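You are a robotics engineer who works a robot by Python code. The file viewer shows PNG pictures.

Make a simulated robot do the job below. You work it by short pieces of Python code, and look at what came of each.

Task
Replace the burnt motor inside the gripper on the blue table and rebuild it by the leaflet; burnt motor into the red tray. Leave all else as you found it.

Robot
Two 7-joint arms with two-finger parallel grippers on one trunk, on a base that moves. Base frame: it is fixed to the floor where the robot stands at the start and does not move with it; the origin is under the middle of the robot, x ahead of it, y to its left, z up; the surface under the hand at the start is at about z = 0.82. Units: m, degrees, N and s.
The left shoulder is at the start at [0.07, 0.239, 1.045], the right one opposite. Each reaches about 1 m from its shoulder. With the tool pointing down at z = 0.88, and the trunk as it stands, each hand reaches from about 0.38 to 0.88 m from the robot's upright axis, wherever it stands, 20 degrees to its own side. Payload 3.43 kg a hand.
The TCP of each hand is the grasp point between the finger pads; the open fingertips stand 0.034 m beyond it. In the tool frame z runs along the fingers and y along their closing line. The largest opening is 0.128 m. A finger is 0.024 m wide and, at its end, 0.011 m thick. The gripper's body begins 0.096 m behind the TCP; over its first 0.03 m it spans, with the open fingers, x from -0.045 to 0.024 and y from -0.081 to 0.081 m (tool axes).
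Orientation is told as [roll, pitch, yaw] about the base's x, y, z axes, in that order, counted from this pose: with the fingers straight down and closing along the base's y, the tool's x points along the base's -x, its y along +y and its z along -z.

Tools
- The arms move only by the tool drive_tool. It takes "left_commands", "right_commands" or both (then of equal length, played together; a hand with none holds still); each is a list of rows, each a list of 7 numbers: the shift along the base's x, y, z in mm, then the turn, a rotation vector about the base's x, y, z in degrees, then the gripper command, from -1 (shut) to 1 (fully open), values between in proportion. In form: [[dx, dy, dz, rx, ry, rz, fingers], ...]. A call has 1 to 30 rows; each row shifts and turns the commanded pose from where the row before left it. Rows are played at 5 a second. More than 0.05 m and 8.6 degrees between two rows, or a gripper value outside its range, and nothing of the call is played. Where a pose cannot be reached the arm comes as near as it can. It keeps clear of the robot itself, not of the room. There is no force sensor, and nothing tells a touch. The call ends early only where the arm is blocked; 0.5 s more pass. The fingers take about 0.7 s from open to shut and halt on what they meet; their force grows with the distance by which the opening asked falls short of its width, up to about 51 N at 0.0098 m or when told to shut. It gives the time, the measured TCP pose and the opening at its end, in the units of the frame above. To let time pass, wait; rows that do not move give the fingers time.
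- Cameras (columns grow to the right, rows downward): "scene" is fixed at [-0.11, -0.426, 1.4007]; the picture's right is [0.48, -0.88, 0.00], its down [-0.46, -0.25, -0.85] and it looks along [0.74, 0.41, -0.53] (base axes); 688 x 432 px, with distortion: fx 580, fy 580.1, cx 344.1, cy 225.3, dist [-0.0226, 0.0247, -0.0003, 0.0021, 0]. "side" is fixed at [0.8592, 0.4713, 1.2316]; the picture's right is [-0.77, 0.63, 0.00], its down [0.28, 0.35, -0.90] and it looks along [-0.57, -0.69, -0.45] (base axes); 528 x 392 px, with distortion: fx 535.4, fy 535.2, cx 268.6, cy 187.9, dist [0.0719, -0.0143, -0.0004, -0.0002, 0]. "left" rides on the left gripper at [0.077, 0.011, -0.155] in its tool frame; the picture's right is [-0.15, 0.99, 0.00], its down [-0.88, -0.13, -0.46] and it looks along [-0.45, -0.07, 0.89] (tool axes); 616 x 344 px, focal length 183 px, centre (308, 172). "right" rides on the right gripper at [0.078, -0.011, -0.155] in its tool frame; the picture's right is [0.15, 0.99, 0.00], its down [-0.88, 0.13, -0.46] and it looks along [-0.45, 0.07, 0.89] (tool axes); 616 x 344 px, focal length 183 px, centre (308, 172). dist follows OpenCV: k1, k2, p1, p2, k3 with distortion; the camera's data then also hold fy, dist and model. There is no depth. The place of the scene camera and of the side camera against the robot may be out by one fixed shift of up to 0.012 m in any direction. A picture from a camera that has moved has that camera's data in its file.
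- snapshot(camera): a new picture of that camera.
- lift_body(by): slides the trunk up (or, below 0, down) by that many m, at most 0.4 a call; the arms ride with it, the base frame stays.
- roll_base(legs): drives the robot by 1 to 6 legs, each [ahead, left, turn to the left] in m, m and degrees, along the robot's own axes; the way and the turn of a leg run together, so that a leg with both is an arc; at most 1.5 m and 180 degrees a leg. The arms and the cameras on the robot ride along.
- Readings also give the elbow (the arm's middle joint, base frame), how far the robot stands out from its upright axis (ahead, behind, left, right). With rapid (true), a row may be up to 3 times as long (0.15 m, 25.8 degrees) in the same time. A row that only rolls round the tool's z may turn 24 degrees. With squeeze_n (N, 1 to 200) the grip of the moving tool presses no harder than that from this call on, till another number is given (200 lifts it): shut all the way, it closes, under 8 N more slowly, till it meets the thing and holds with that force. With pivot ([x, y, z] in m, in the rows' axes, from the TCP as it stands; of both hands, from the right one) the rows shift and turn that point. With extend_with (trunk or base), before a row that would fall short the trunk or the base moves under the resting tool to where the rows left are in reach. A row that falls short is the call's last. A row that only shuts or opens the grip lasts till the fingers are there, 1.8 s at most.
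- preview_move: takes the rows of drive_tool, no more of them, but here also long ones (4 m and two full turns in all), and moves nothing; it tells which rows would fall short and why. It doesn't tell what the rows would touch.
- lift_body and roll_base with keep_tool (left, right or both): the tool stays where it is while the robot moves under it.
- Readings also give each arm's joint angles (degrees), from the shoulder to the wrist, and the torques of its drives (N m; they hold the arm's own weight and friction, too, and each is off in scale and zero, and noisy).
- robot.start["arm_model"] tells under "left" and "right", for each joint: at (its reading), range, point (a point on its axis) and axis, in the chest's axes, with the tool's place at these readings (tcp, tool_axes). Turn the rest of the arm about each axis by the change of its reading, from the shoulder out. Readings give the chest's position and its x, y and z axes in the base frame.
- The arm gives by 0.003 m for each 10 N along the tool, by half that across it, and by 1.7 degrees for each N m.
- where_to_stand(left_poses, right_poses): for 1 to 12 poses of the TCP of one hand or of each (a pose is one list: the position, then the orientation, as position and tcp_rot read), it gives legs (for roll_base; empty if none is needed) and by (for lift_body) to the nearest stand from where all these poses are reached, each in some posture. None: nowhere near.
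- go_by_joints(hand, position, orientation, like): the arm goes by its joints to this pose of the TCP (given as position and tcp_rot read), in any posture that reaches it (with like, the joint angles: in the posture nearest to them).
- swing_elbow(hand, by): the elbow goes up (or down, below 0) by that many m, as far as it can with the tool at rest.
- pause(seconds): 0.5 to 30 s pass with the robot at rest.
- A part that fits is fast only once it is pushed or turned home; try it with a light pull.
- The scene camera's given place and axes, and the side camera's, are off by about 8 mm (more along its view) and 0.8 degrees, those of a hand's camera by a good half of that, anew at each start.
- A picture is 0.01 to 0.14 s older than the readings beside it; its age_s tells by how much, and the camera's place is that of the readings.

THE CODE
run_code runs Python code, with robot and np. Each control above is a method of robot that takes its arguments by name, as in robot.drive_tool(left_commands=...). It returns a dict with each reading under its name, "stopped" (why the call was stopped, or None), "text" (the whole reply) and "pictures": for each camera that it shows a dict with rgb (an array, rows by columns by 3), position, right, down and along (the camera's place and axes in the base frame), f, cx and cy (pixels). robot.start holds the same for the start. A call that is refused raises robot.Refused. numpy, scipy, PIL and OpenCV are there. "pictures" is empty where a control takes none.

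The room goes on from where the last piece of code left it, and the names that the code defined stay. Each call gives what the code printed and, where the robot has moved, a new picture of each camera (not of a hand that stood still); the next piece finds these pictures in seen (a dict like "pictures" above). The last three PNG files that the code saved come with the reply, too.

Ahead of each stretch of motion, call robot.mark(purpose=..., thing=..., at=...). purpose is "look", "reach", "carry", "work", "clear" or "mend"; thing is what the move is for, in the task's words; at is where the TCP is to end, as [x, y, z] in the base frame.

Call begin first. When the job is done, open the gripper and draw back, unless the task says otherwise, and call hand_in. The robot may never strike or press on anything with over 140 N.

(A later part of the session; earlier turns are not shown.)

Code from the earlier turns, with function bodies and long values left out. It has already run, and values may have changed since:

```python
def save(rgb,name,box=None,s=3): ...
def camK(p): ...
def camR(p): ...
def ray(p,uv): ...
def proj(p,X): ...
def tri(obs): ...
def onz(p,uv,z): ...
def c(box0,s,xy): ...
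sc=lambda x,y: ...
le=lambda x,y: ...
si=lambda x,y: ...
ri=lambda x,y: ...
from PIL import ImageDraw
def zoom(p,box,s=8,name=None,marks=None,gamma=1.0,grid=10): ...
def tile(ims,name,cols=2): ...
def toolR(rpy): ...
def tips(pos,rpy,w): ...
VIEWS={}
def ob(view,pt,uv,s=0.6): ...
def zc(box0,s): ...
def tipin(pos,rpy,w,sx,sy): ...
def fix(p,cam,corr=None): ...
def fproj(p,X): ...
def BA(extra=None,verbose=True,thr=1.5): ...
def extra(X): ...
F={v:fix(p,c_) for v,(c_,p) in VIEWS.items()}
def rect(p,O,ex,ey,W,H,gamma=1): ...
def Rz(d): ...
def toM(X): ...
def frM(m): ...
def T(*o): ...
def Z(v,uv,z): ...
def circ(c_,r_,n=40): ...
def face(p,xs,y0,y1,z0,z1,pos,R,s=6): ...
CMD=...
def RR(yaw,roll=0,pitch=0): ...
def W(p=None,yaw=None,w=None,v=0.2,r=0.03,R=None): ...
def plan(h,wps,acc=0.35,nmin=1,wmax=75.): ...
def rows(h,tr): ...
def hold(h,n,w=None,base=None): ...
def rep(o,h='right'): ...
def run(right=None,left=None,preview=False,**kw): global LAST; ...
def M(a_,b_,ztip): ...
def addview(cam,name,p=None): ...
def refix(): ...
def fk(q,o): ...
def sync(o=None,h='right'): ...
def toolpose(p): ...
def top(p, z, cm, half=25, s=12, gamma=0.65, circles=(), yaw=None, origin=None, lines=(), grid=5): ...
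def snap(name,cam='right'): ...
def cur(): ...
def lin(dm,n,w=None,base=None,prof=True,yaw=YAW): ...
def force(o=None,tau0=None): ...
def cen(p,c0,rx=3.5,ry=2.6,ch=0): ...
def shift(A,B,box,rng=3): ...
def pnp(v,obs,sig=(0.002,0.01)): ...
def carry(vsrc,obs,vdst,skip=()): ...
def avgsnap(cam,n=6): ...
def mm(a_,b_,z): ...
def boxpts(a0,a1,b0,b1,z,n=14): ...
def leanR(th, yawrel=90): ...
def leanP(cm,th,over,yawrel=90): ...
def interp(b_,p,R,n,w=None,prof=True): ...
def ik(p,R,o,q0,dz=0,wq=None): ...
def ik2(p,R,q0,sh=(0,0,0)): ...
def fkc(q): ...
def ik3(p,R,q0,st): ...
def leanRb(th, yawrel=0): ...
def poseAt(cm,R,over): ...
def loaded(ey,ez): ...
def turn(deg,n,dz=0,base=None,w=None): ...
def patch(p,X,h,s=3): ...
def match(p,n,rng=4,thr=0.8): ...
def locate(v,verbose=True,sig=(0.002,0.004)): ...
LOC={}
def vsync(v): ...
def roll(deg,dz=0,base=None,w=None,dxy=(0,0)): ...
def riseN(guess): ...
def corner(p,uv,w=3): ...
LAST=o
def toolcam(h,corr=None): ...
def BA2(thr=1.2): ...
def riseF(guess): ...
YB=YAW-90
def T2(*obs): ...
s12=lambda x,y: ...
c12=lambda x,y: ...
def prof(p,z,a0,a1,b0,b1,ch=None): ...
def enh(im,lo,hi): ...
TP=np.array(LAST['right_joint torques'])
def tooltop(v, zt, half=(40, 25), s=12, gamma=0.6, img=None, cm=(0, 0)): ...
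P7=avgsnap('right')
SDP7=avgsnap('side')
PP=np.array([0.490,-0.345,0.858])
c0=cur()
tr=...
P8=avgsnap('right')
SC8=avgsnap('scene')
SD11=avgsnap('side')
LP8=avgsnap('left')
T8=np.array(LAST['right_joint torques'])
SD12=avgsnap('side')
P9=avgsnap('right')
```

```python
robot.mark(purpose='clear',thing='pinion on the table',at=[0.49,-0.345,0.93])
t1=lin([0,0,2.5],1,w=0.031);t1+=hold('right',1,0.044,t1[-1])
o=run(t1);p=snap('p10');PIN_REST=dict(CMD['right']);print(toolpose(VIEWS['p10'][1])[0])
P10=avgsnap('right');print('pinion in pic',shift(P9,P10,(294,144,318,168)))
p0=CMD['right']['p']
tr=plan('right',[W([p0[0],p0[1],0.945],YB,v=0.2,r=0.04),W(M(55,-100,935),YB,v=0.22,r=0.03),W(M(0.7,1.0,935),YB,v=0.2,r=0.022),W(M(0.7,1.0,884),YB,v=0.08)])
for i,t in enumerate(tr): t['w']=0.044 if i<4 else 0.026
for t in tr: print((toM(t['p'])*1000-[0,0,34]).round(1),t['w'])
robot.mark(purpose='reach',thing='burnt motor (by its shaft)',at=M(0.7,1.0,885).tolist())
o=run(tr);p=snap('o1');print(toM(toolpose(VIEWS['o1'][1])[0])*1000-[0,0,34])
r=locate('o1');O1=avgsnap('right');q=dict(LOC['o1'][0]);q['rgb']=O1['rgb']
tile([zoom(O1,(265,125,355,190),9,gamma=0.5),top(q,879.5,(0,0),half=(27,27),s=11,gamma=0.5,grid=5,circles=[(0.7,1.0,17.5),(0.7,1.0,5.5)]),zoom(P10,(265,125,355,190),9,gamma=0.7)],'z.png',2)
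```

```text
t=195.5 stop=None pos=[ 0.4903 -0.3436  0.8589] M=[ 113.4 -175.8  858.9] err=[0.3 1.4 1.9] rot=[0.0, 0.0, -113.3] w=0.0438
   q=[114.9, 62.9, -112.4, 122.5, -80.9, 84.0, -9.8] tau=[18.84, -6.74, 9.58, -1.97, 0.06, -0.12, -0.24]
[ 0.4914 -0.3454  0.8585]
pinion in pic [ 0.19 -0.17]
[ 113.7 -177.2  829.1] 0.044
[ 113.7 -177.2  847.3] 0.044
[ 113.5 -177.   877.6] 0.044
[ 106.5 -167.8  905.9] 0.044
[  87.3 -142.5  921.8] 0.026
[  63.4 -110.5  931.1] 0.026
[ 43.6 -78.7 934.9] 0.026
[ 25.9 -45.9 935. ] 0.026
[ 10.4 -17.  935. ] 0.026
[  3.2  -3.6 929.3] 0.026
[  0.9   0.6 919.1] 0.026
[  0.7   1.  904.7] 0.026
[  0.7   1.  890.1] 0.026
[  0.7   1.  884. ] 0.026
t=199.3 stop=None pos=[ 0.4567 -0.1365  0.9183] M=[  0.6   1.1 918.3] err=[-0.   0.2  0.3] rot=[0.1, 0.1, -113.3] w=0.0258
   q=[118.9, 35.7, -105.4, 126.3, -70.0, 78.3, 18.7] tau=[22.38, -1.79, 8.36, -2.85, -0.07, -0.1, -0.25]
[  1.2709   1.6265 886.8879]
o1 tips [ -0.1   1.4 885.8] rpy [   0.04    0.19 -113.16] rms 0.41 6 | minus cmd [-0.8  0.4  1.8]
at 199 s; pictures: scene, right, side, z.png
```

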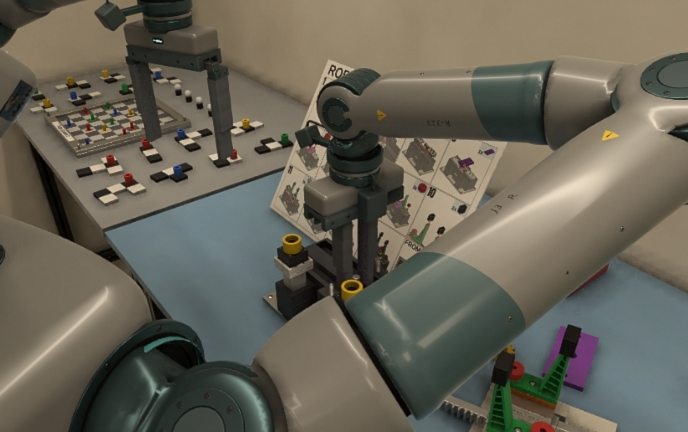

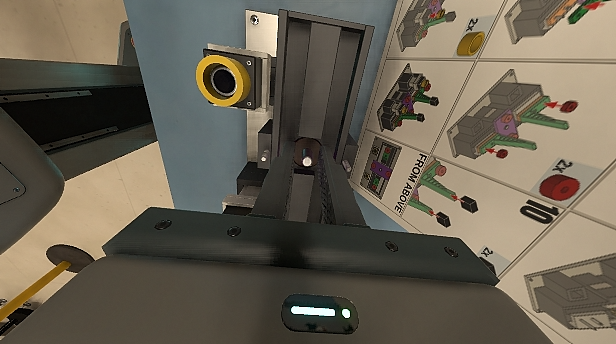

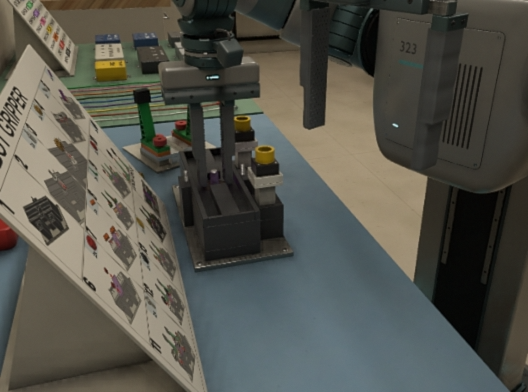

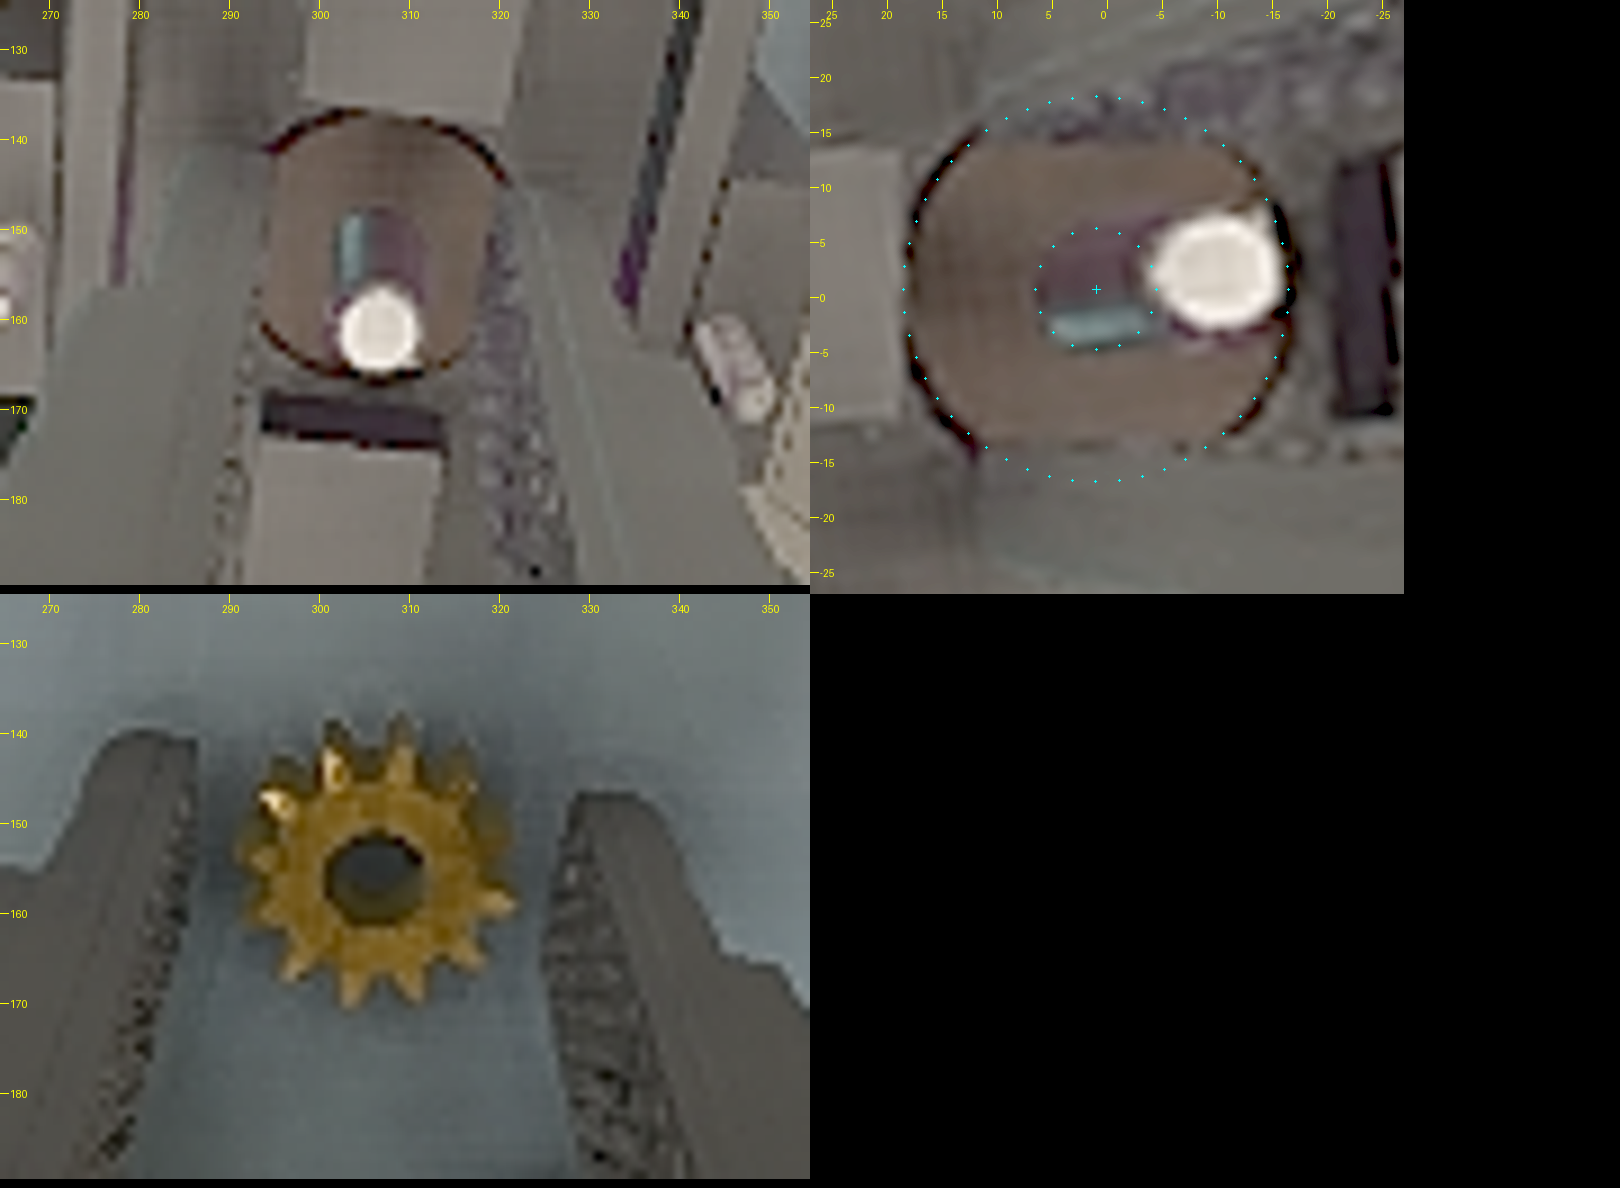

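```python
TO=np.array(LAST['right_joint torques'])
t1=lin([0.6,-0.3,0],1,w=0.018)
o=run(t1+hold('right',1,0.0,t1[-1]));p=snap('o2');r=locate('o2');O2=avgsnap('right');SDO2=avgsnap('side');MOT_SEAT=dict(CMD['right'])
robot.mark(purpose='carry',thing='burnt motor: into the red tray',at=[0.72,-0.37,0.895])
o=run(lin([0,0,15],5));p=snap('o3');print(cur(),force(tau0=TO));r=locate('o3')
O3=avgsnap('right');SDO3=avgsnap('side');LO3=avgsnap('left')
print('in hand',shift(O2,O3,(299,154,313,168)))
tile([zoom(O2,(265,125,355,190),9,gamma=0.5),zoom(O3,(265,125,355,190),9,gamma=0.5),zoom(SDO3,(170,140,260,205),9,gamma=0.55),zoom(LO3,(115,110,205,175),9,gamma=0.55)],'z.png',2)
```

```text
t=200.3 stop=None pos=[ 0.4566 -0.1373  0.9182] M=[  0.8   0.4 918.2] err=[-0.6 -0.1  0.2] rot=[-0.1, 0.1, -113.4] w=0.0107
   q=[118.9, 35.9, -105.5, 126.2, -69.9, 78.3, 18.5] tau=[22.71, -1.76, 8.8, -3.17, -0.03, 0.09, -0.26]
o2 tips [  0.4   0.6 884.9] rpy [  -0.08    0.19 -113.19] rms 0.43 6 | minus cmd [-0.9 -0.1  0.9]
t=201.7 stop=None pos=[ 0.4566 -0.1363  0.9345] M=[  0.4   1.3 934.5] err=[-0.6  0.9  1.5] rot=[-0.2, 0.0, -113.3] w=0.0107
   q=[120.5, 35.8, -105.3, 125.4, -68.0, 78.9, 17.4] tau=[24.43, -2.14, 9.42, -3.93, -0.28, 0.14, -0.19]
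[  1.3   0.7 899. ] [ 1.1 -0.5  4.7]
o3 tips [  1.1   0.8 900. ] rpy [  -0.17    0.13 -113.17] rms 0.3 8 | minus cmd [-0.2  0.1  1. ]
in hand [0.01 0.02]
at 202 s; pictures: scene, right, side, z.png
```

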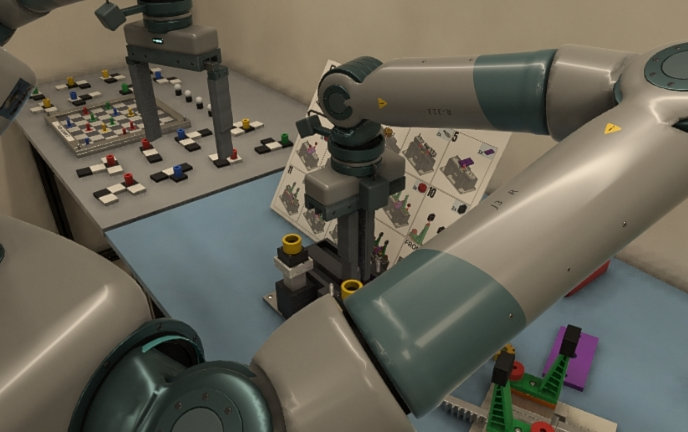

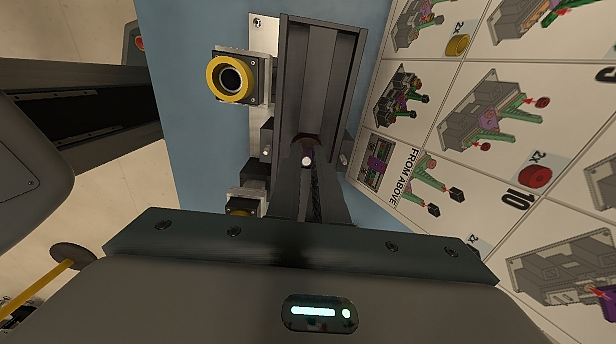

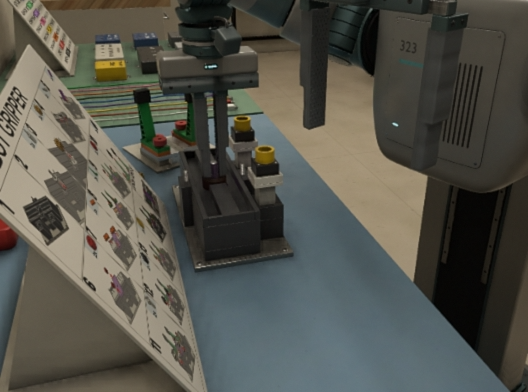

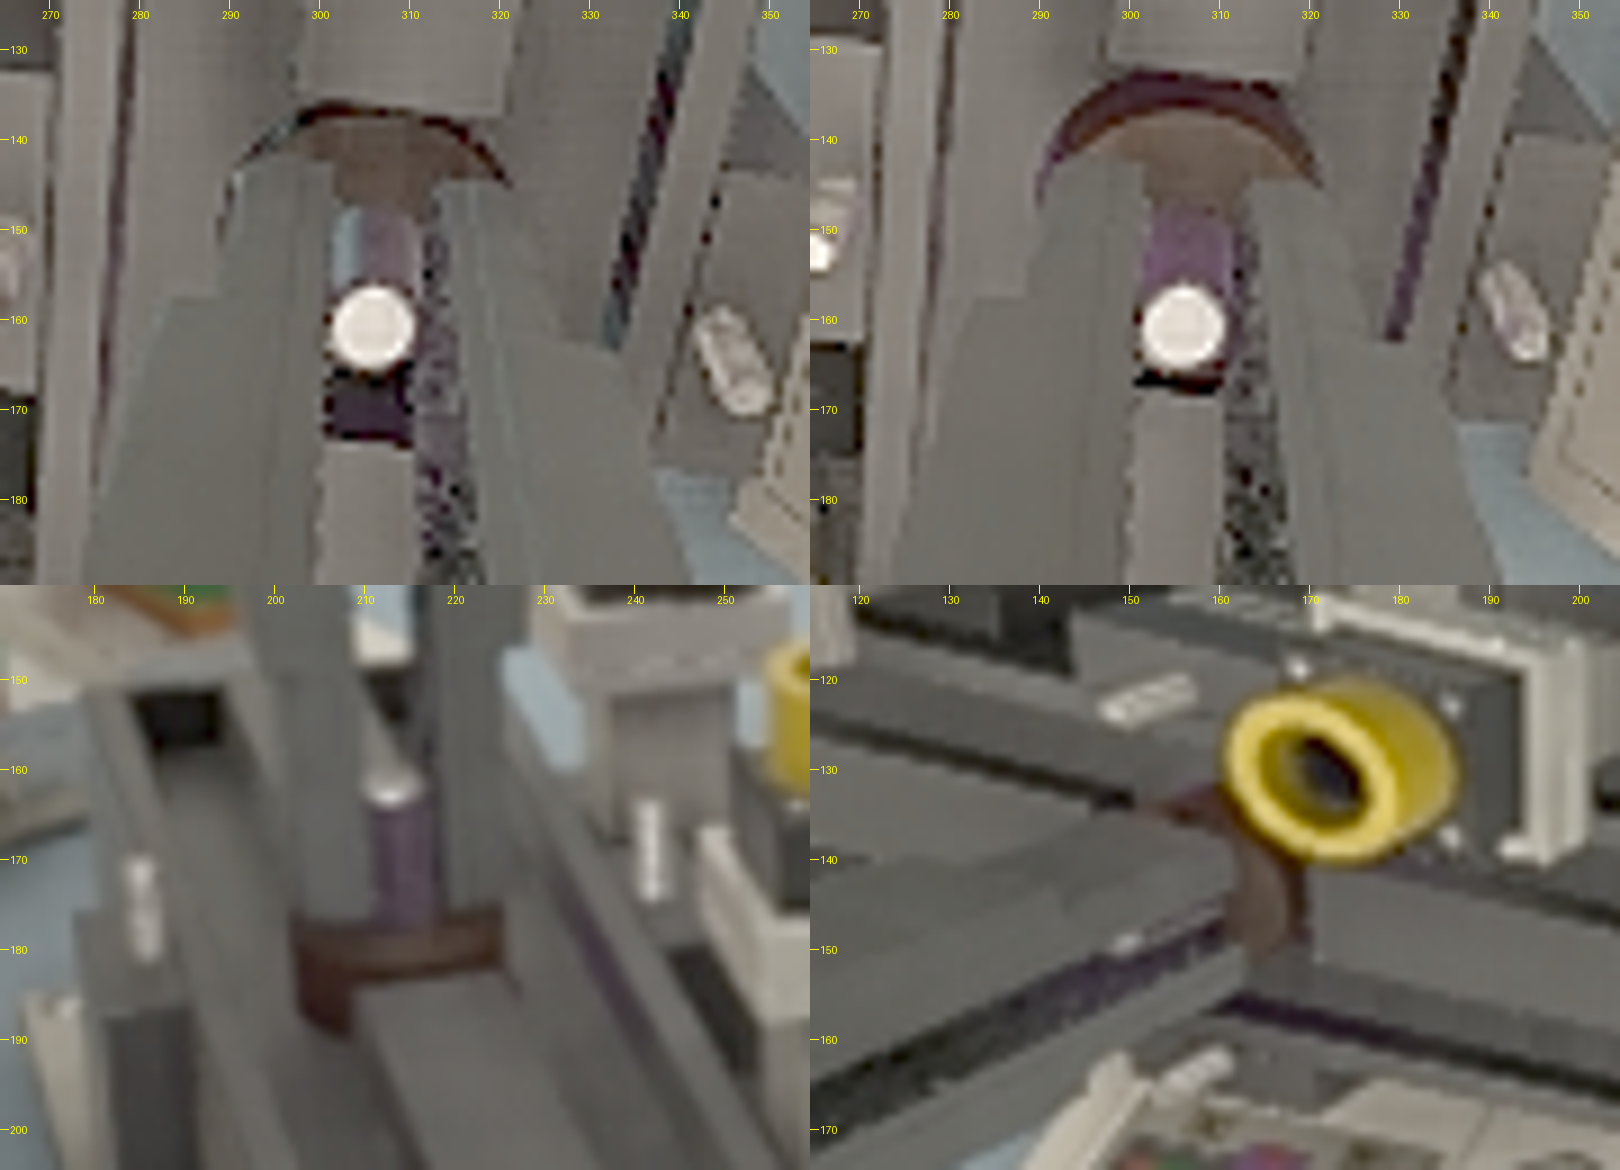

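```python
c0=cur();PT=M(335,-100,872)
robot.mark(purpose='carry',thing='burnt motor: into the red tray',at=(PT-[0,0,0.010]).tolist())
tr=plan('right',[W(M(c0[0],c0[1],932),YB,v=0.06,r=0),W(M(c0[0],c0[1],972),YB,v=0.14,r=0.022),W(M(55,-130,972),YB,v=0.22,r=0.05),W(M(215,-185,965),YB,v=0.25,r=0.06),W(M(335,-100,945),YB,v=0.22,r=0.035),W(PT,YB,v=0.1)])
print(len(tr),run(tr,preview=True))
for t in tr: print((toM(t['p'])*1000-[0,0,34]).round(1))
tile([top(F['p8'],851,(335,-80),half=(110,130),s=3,grid=20,circles=[(335,-100,17.5)]),top(F['k4'],851,(335,-80),half=(110,130),s=3,grid=20,circles=[(335,-100,17.5)]),top(F['k4'],824,(335,-80),half=(110,130),s=3,grid=20,circles=[(335,-100,17.5)])],'t.png',2)
```

```text
20 every row is in reach
[  1.3   0.7 905.8]
[  1.3   0.7 917.8]
[  1.3   0.7 929.8]
[  1.3   0.7 946.5]
[  3.6  -4.8 967.9]
[ 15.6 -34.1 972. ]
[ 32.3 -74.8 972. ]
[  52.3 -111.9  971.8]
[  85.1 -138.9  970.7]
[ 131.3 -156.2  968.7]
[ 178.3 -170.7  966.4]
[ 220.7 -170.1  962.8]
[ 257.7 -154.5  957.9]
[ 293.3 -129.6  952. ]
[ 320.2 -110.5  944.8]
[ 330.6 -103.1  932.9]
[ 334.7 -100.2  917.3]
[ 335.  -100.   897.7]
[ 335. -100.  879.]
[ 335. -100.  872.]
at 202 s; pictures: scene, side, t.png
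```

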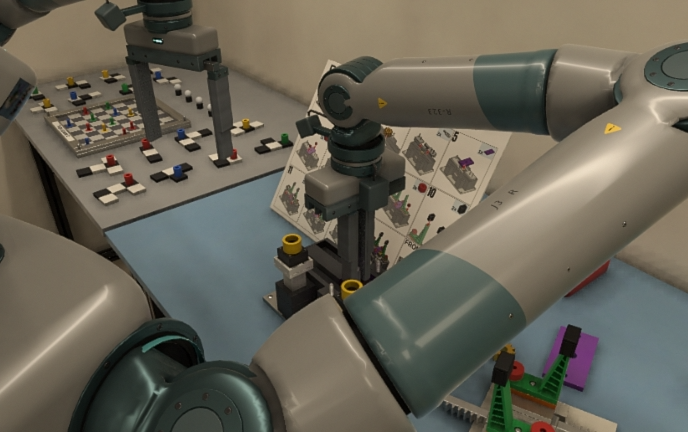

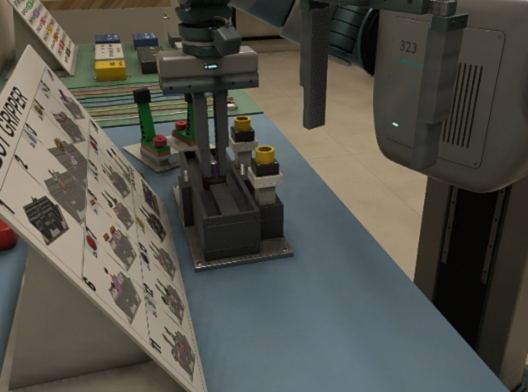

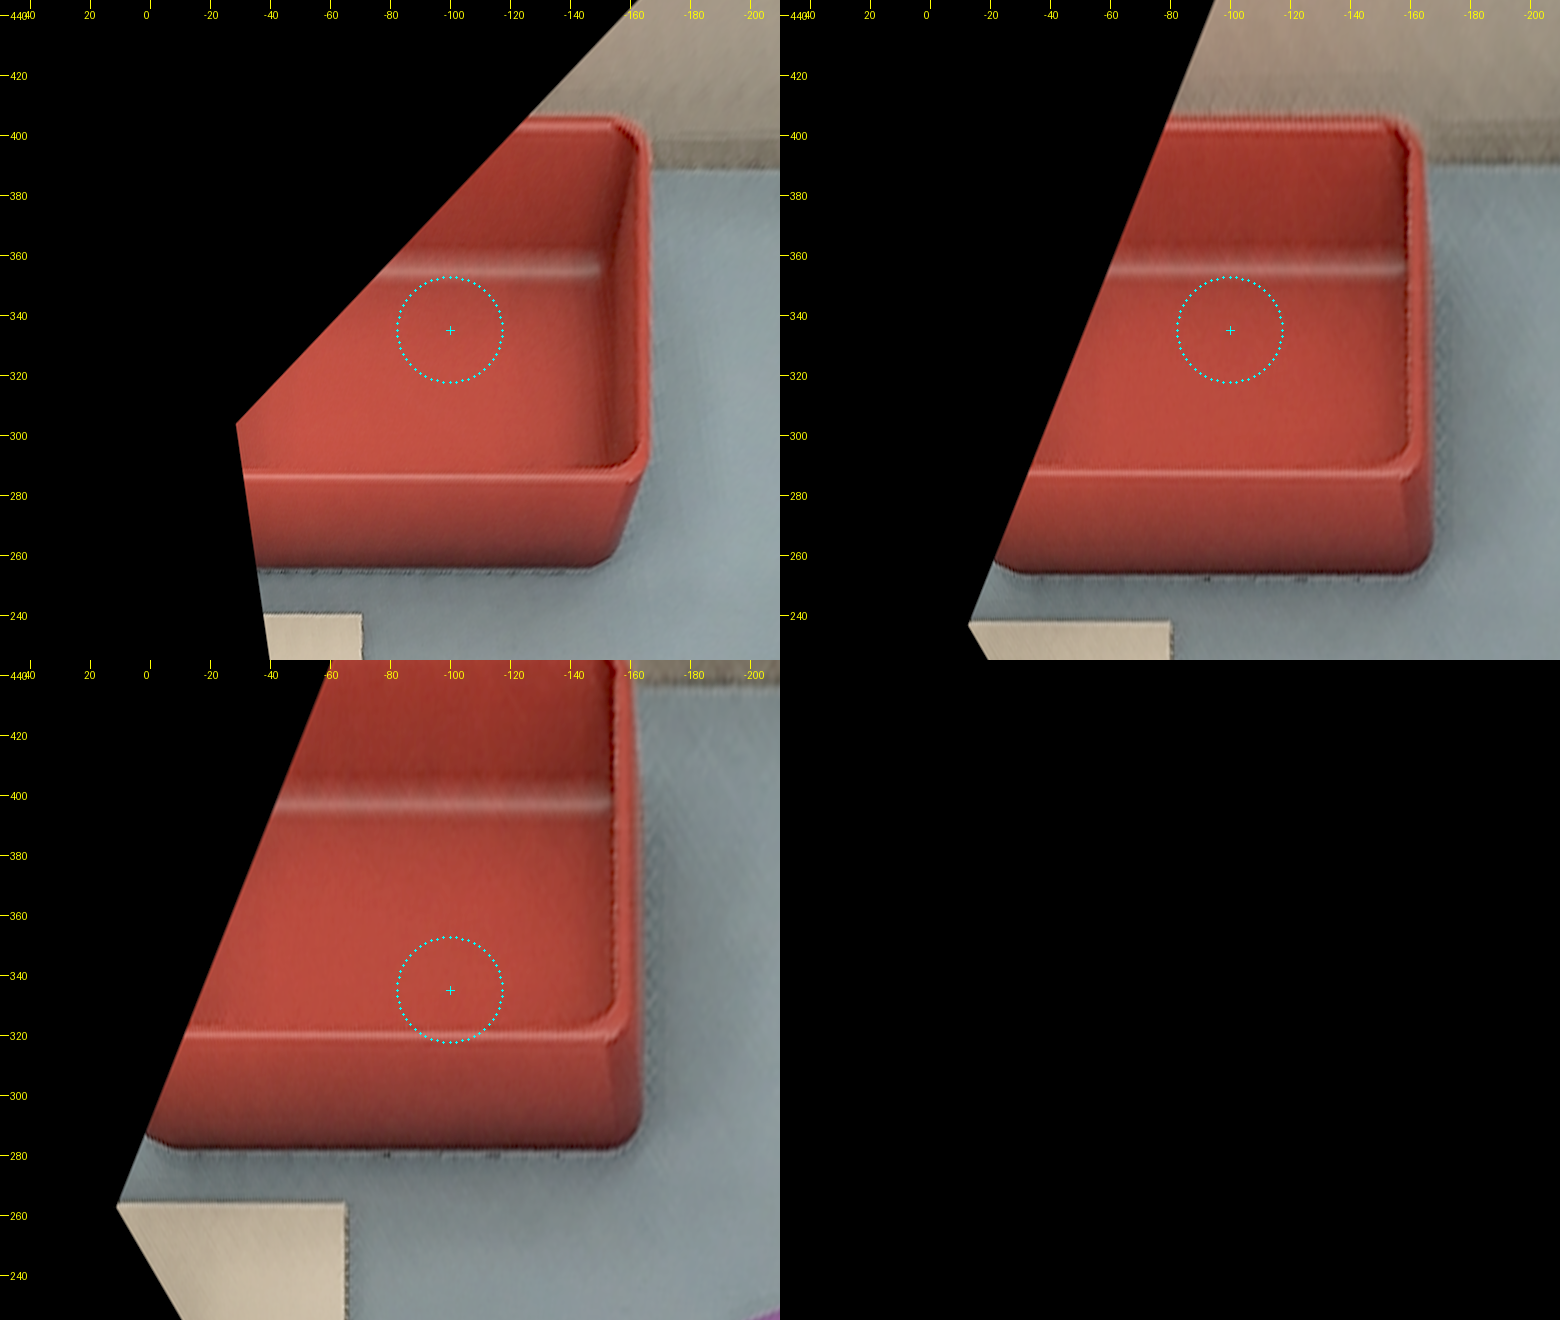

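```python
PT=M(326,-102,872)
robot.mark(purpose='carry',thing='burnt motor: into the red tray',at=(PT-[0,0,0.010]).tolist())
tr=plan('right',[W(M(c0[0],c0[1],932),YB,v=0.06,r=0),W(M(c0[0],c0[1],972),YB,v=0.14,r=0.022),W(M(55,-130,972),YB,v=0.22,r=0.05),W(M(215,-185,965),YB,v=0.25,r=0.06),W(M(326,-102,945),YB,v=0.22,r=0.035),W(PT,YB,v=0.1)])
o=run(tr);p=snap('o4');print(toolpose(VIEWS['o4'][1])[0]);TO4=np.array(LAST['right_joint torques'])
O4=avgsnap('right');SC9=avgsnap('scene');SD13=avgsnap('side');LO4=avgsnap('left')
print('in hand',shift(O3,O4,(299,154,313,168)))
tile([zoom(O4,(265,115,355,180),9,gamma=0.7),zoom(SC9,(500,210,590,275),9,gamma=0.7),zoom(SD13,(170,140,260,205),9,gamma=0.5),zoom(LO4,(115,110,205,175),9,gamma=0.5)],'z.png',2)
```

```text
t=206.3 stop=None pos=[ 0.7161 -0.3595  0.9068] M=[ 327.1 -101.1  906.8] err=[1.3 0.4 0.8] rot=[0.0, 0.0, -113.4] w=0.0107
   q=[107.8, 40.7, -107.2, 71.8, -75.6, 88.9, -37.6] tau=[30.48, -2.95, 10.07, -2.42, 0.07, -0.1, -0.24]
[ 0.7164 -0.3607  0.9067]
in hand [-0.14 -0.34]
at 206 s; pictures: scene, right, side, z.png
```

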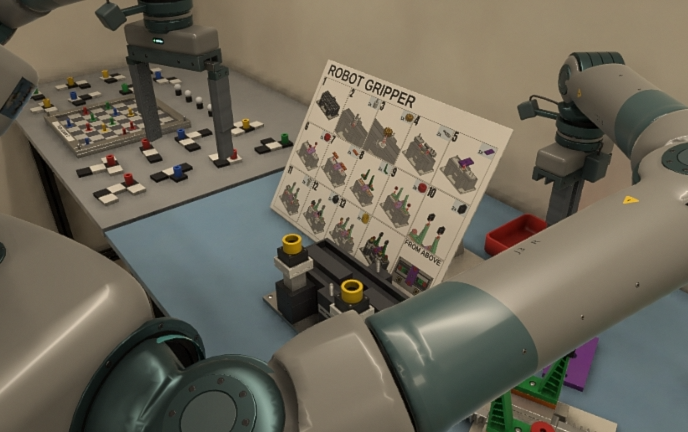

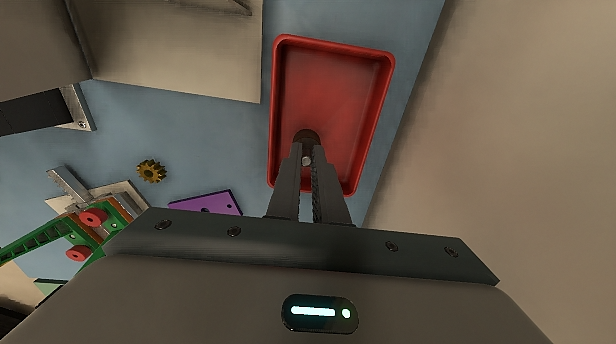

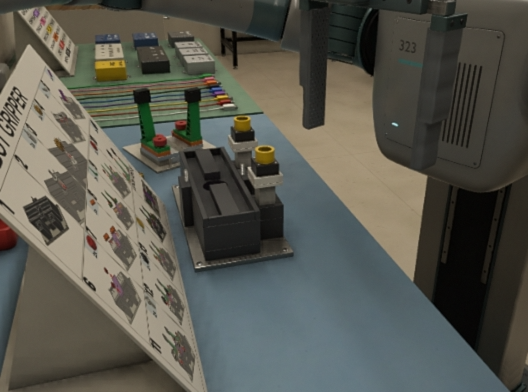

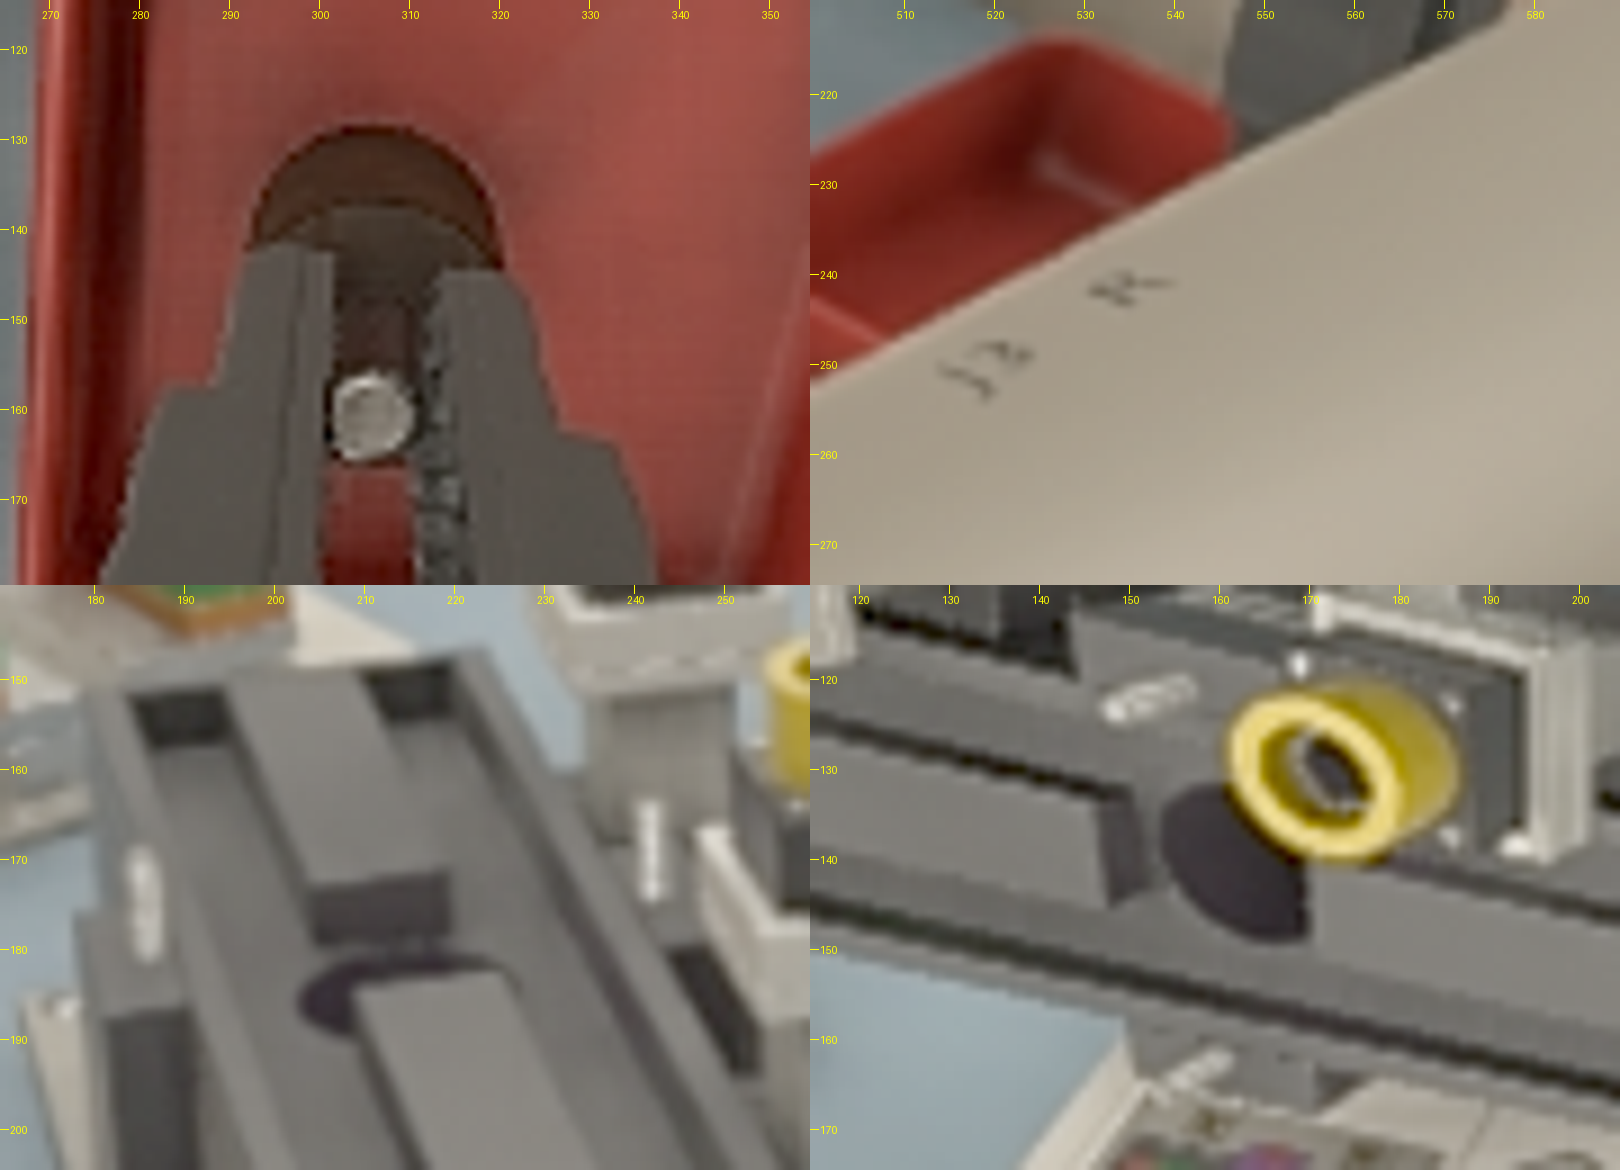

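```python
q=F['o4'];tp,Rt=toolpose(VIEWS['o4'][1]);tm=toM(tp)*1000;print(tm)
for dz in [-5,-6,-30,-35,-38,-40,-45,-50]:
    X=mm(tm[0]+0,tm[1]+17.2,tm[2]-34+dz);print(dz,fproj(q,X[None]).round(1))
print(fproj(q,mm(tm[0],tm[1],tm[2]-34+17.4)[None]))
```

```text
[ 327.7874 -102.1097  906.699 ]
-5 [[308.1 137.3]]
-6 [[308.1 137. ]]
-30 [[307.9 131.1]]
-35 [[307.9 130. ]]
-38 [[307.9 129.3]]
-40 [[307.9 128.9]]
-45 [[307.8 127.9]]
-50 [[307.8 126.9]]
[[305.8784 160.3921]]
at 206 s; pictures: none, as the robot has not moved
```

```python
o=run(lin([0,0,-11],4));p=snap('o5');print(toolpose(VIEWS['o5'][1])[0],force(tau0=TO4))
O5=avgsnap('right');print('in hand',shift(O4,O5,(299,154,313,168)))
zoom(O5,(265,115,355,180),9,'z.png',gamma=0.7)
```

```text
t=207.5 stop=None pos=[ 0.7149 -0.3622  0.9013] M=[ 327.  -104.   901.3] err=[ 0.1 -2.3  6.3] rot=[0.1, 0.0, -113.4] w=0.0107
   q=[107.2, 40.7, -107.2, 71.9, -76.0, 88.5, -37.6] tau=[23.48, -4.26, 7.37, -1.67, 0.22, -0.7, -0.27]
[ 0.7156 -0.3607  0.9012] [  1.1   2.6 -11.1]
in hand [0.02 0.04]
at 208 s; pictures: scene, right, side, z.png
```

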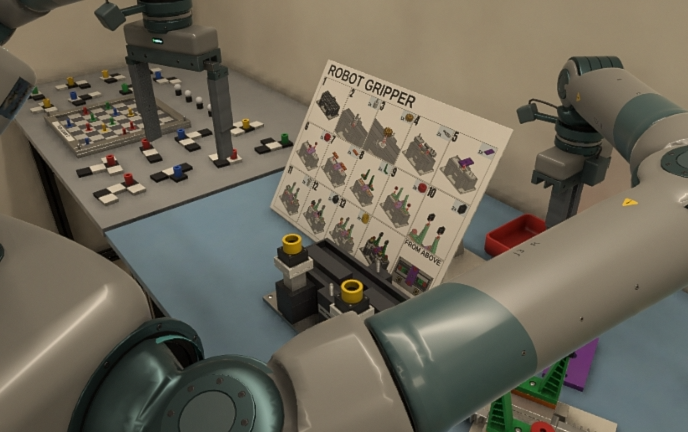

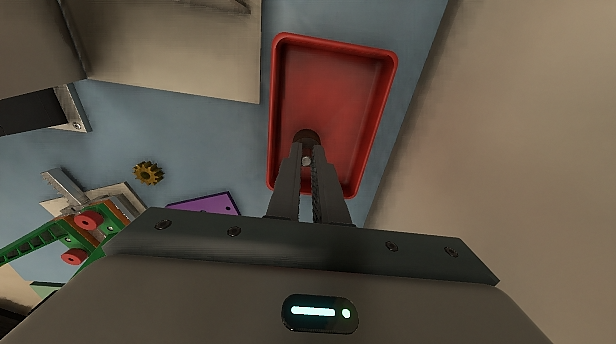

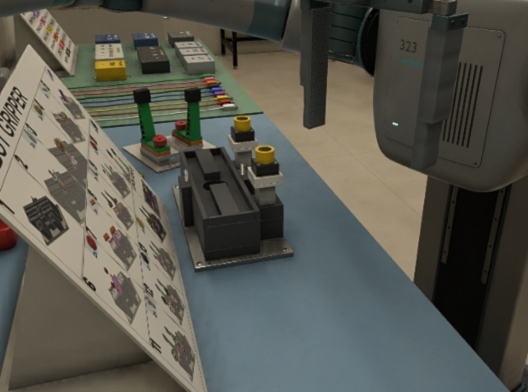

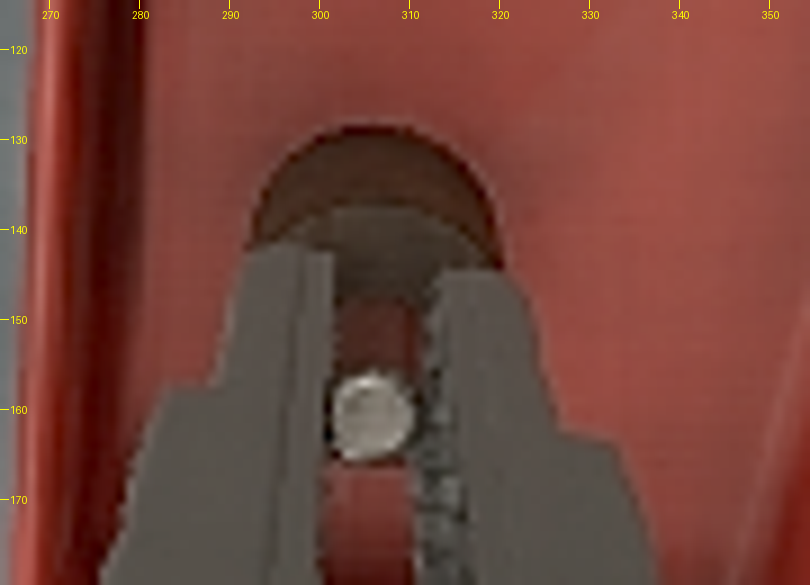

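```python
X=np.array([[0.531,-0.606,0.86]])
ims=[];names=[]
allv=dict(F);allv['LO4']=LO4;allv['SD13']=SD13
for v,p in allv.items():
    try:
        Y=(X[0]-p['position'])@np.array(p['along'])
        if Y<0.05: continue
        uv=fproj(p,X)[0];H,Wd=p['rgb'].shape[:2]
        if 3<uv[0]<Wd-3 and 3<uv[1]<(H if v in('LO4','SD13','left0','l1','L2','side0','si1','SD2') else 212):
            im=zoom(p,(int(uv[0])-30,int(uv[1])-25,int(uv[0])+30,int(uv[1])+25),6,gamma=0.7);ImageDraw.Draw(im).text((40,30),v,fill=(255,0,0));ims.append(im);names.append(v)
    except Exception as e: print(v,e)
print(names);tile(ims[:20],'t.png',5)
```

```text
['right0', 'left0', 'side0', 'si1', 'g1', 'SD2', 'SD13']
at 208 s; pictures: t.png
```

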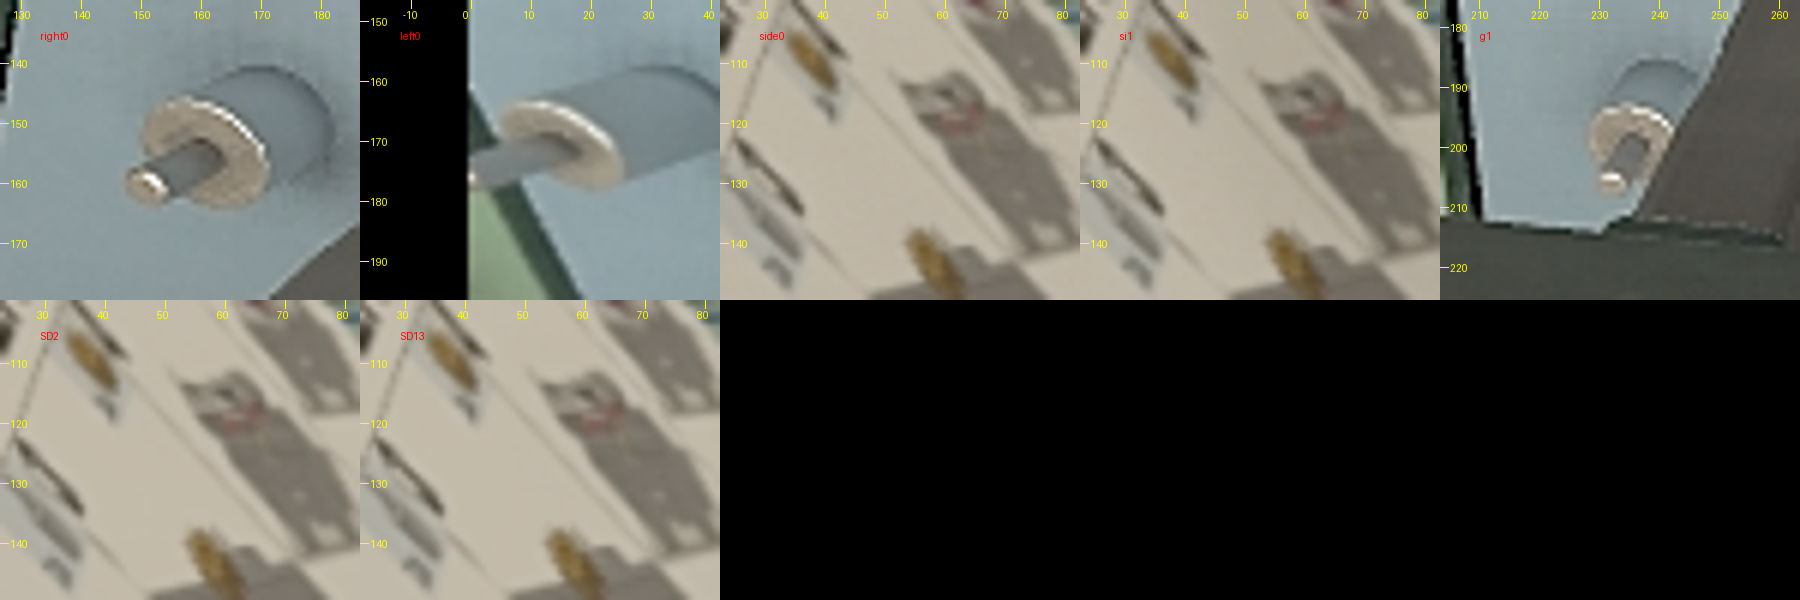

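```python
Xs,r_=tri([(F['right0'],(150.8,160.3)),(F['g1'],(232.0,205.9))]);print(Xs,r_)
print(onz(F['right0'],(150.8,160.3),0.881),onz(F['g1'],(232.0,205.9),0.881),onz(F['right0'],(160.7,155.0),0.858))
NM=np.array([Xs[0],Xs[1]])
robot.mark(purpose='clear',thing='burnt motor in the red tray',at=[0.715,-0.36,0.95])
t1=lin([0,0,4.5],1,w=0.008);t1+=hold('right',1,0.028,t1[-1])
o=run(t1);p=snap('o6');O6=avgsnap('right');print('motor in pic',shift(O5,O6,(300,154,312,167)))
p0=CMD['right']['p']
tr=plan('right',[W([p0[0],p0[1],0.965],YB,v=0.2,r=0.035),W([NM[0],NM[1],0.975],YB,v=0.25,r=0.035),W([NM[0],NM[1],0.929],YB,v=0.12)])
print(run(tr,preview=True))
for t in tr: print(t['p'].round(3))
```

```text
[ 0.5306 -0.6045  0.8791] [[0.1, -0.2], [-0.0, 0.1]]
[ 0.5299 -0.6031  0.881 ] [ 0.5291 -0.6029  0.881 ] [ 0.5296 -0.6023  0.858 ]
t=208.8 stop=None pos=[ 0.7151 -0.3597  0.9002] M=[ 326.2 -101.7  900.2] err=[0.3 0.2 0.7] rot=[0.1, 0.0, -113.4] w=0.0278
   q=[107.2, 40.7, -107.2, 72.0, -76.0, 88.5, -37.4] tau=[29.95, -2.79, 9.31, -2.2, 0.04, -0.03, -0.22]
motor in pic [-0.51  1.12]
every row is in reach
[ 0.715 -0.36   0.906]
[ 0.715 -0.36   0.925]
[ 0.711 -0.364  0.952]
[ 0.693 -0.388  0.966]
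[ 0.665 -0.427  0.968]
[ 0.636 -0.465  0.969]
[ 0.607 -0.503  0.971]
[ 0.578 -0.542  0.972]
[ 0.551 -0.577  0.974]
[ 0.537 -0.596  0.967]
[ 0.532 -0.603  0.953]
[ 0.531 -0.604  0.935]
[ 0.531 -0.604  0.929]
at 209 s; pictures: scene, right, side
```

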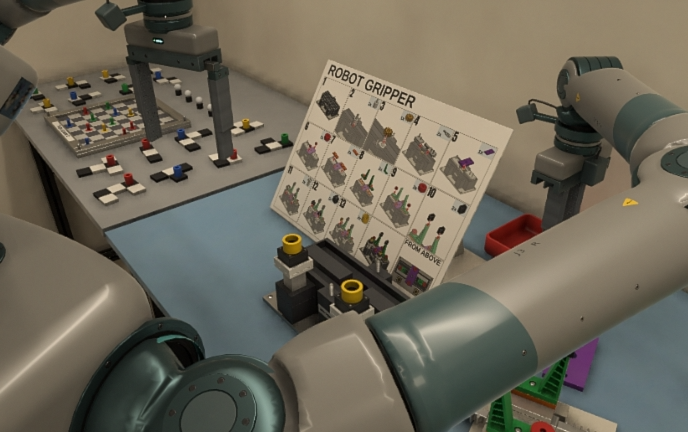

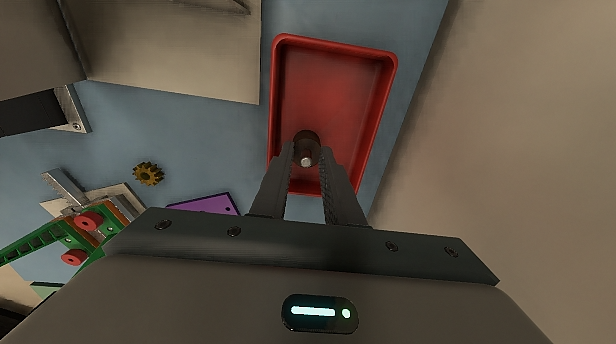

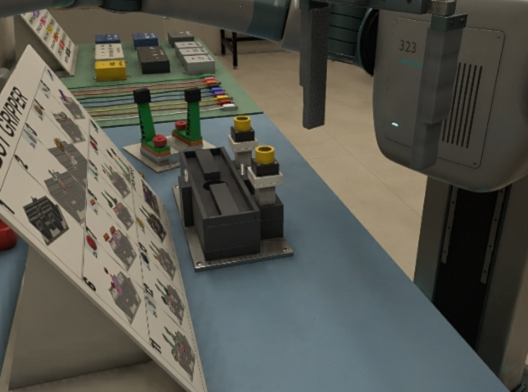

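```python
robot.mark(purpose='reach',thing='new motor (by its shaft)',at=[NM[0],NM[1],0.897])
o=run(tr);p=snap('w1');tp=toolpose(VIEWS['w1'][1])[0];print(tp)
W1=avgsnap('right')
zoom(W1,(265,115,355,180),10,'z.png',gamma=0.8,marks=fproj(F['w1'],np.array([[NM[0],NM[1],0.880],[NM[0],NM[1],0.857],[NM[0],NM[1],0.820]])))
```

```text
t=212.4 stop=None pos=[ 0.5321 -0.6039  0.9285] M=[ 254.7 -398.3  928.5] err=[ 1.5  0.6 -0.5] rot=[0.0, 0.0, -113.4] w=0.0278
   q=[119.5, 74.8, -108.9, 88.4, -82.8, 99.7, -53.7] tau=[17.43, -11.37, 10.41, -0.85, 0.11, 0.05, -0.18]
[ 0.5318 -0.6034  0.9288]
at 212 s; pictures: scene, right, side, z.png
```

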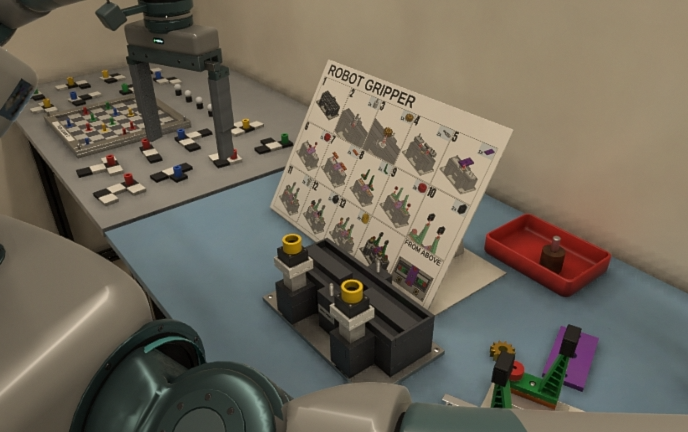

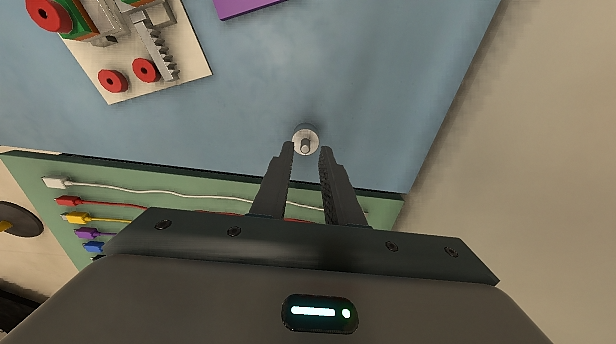

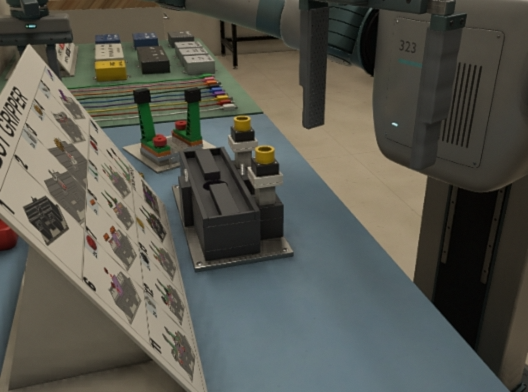

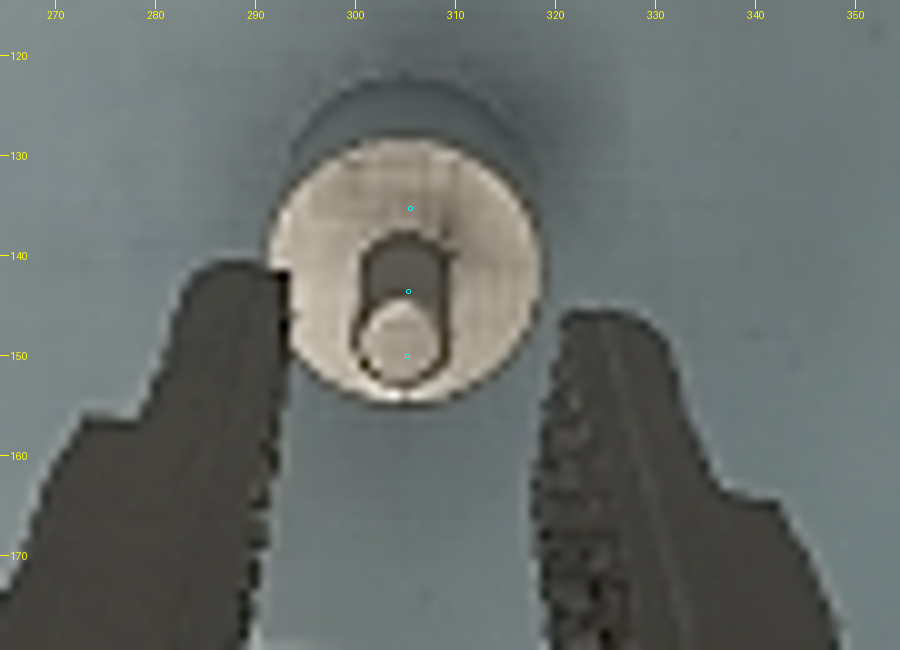

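```python
Xs,r_=tri([(F['right0'],(150.8,160.3)),(F['g1'],(232.0,205.9)),(F['w1'],(304.5,148.7))]);print(Xs,r_)
A=onz(F['w1'],(304.5,148.7),0.8805);B=onz(F['w1'],(305.1,141.3),0.8575);print(A,B)
d=np.r_[(A[:2]+B[:2])/2-tp[:2],(0.8575+0.0054+0.034)-tp[2]-0.001];print(d)
o=run(lin(d*1000,6,yaw=0));p=snap('w2');tp=toolpose(VIEWS['w2'][1])[0];print(tp)
W2=avgsnap('right');TW=np.array(LAST['right_joint torques'])
tile([zoom(W2,(275,120,340,175),11,gamma=0.8),zoom(O5,(275,120,340,175),11,gamma=0.6)],'z.png',2)
```

```text
[ 0.53   -0.6031  0.8804] [[0.3, -0.1], [0.2, 0.1], [-0.1, 0.6]]
[ 0.5303 -0.6023  0.8805] [ 0.5312 -0.6012  0.8575]
[-0.0011  0.0016 -0.0329]
t=214.2 stop=None pos=[ 0.5323 -0.6014  0.899 ] M=[ 253.9 -396.   899. ] err=[2.7 1.4 2.9] rot=[0.0, 0.0, -113.4] w=0.0278
   q=[116.5, 75.8, -109.3, 90.2, -83.7, 96.2, -53.0] tau=[16.63, -10.03, 10.2, -1.47, -0.01, -0.12, -0.28]
[ 0.531  -0.6025  0.8995]
at 214 s; pictures: scene, right, side, z.png
```

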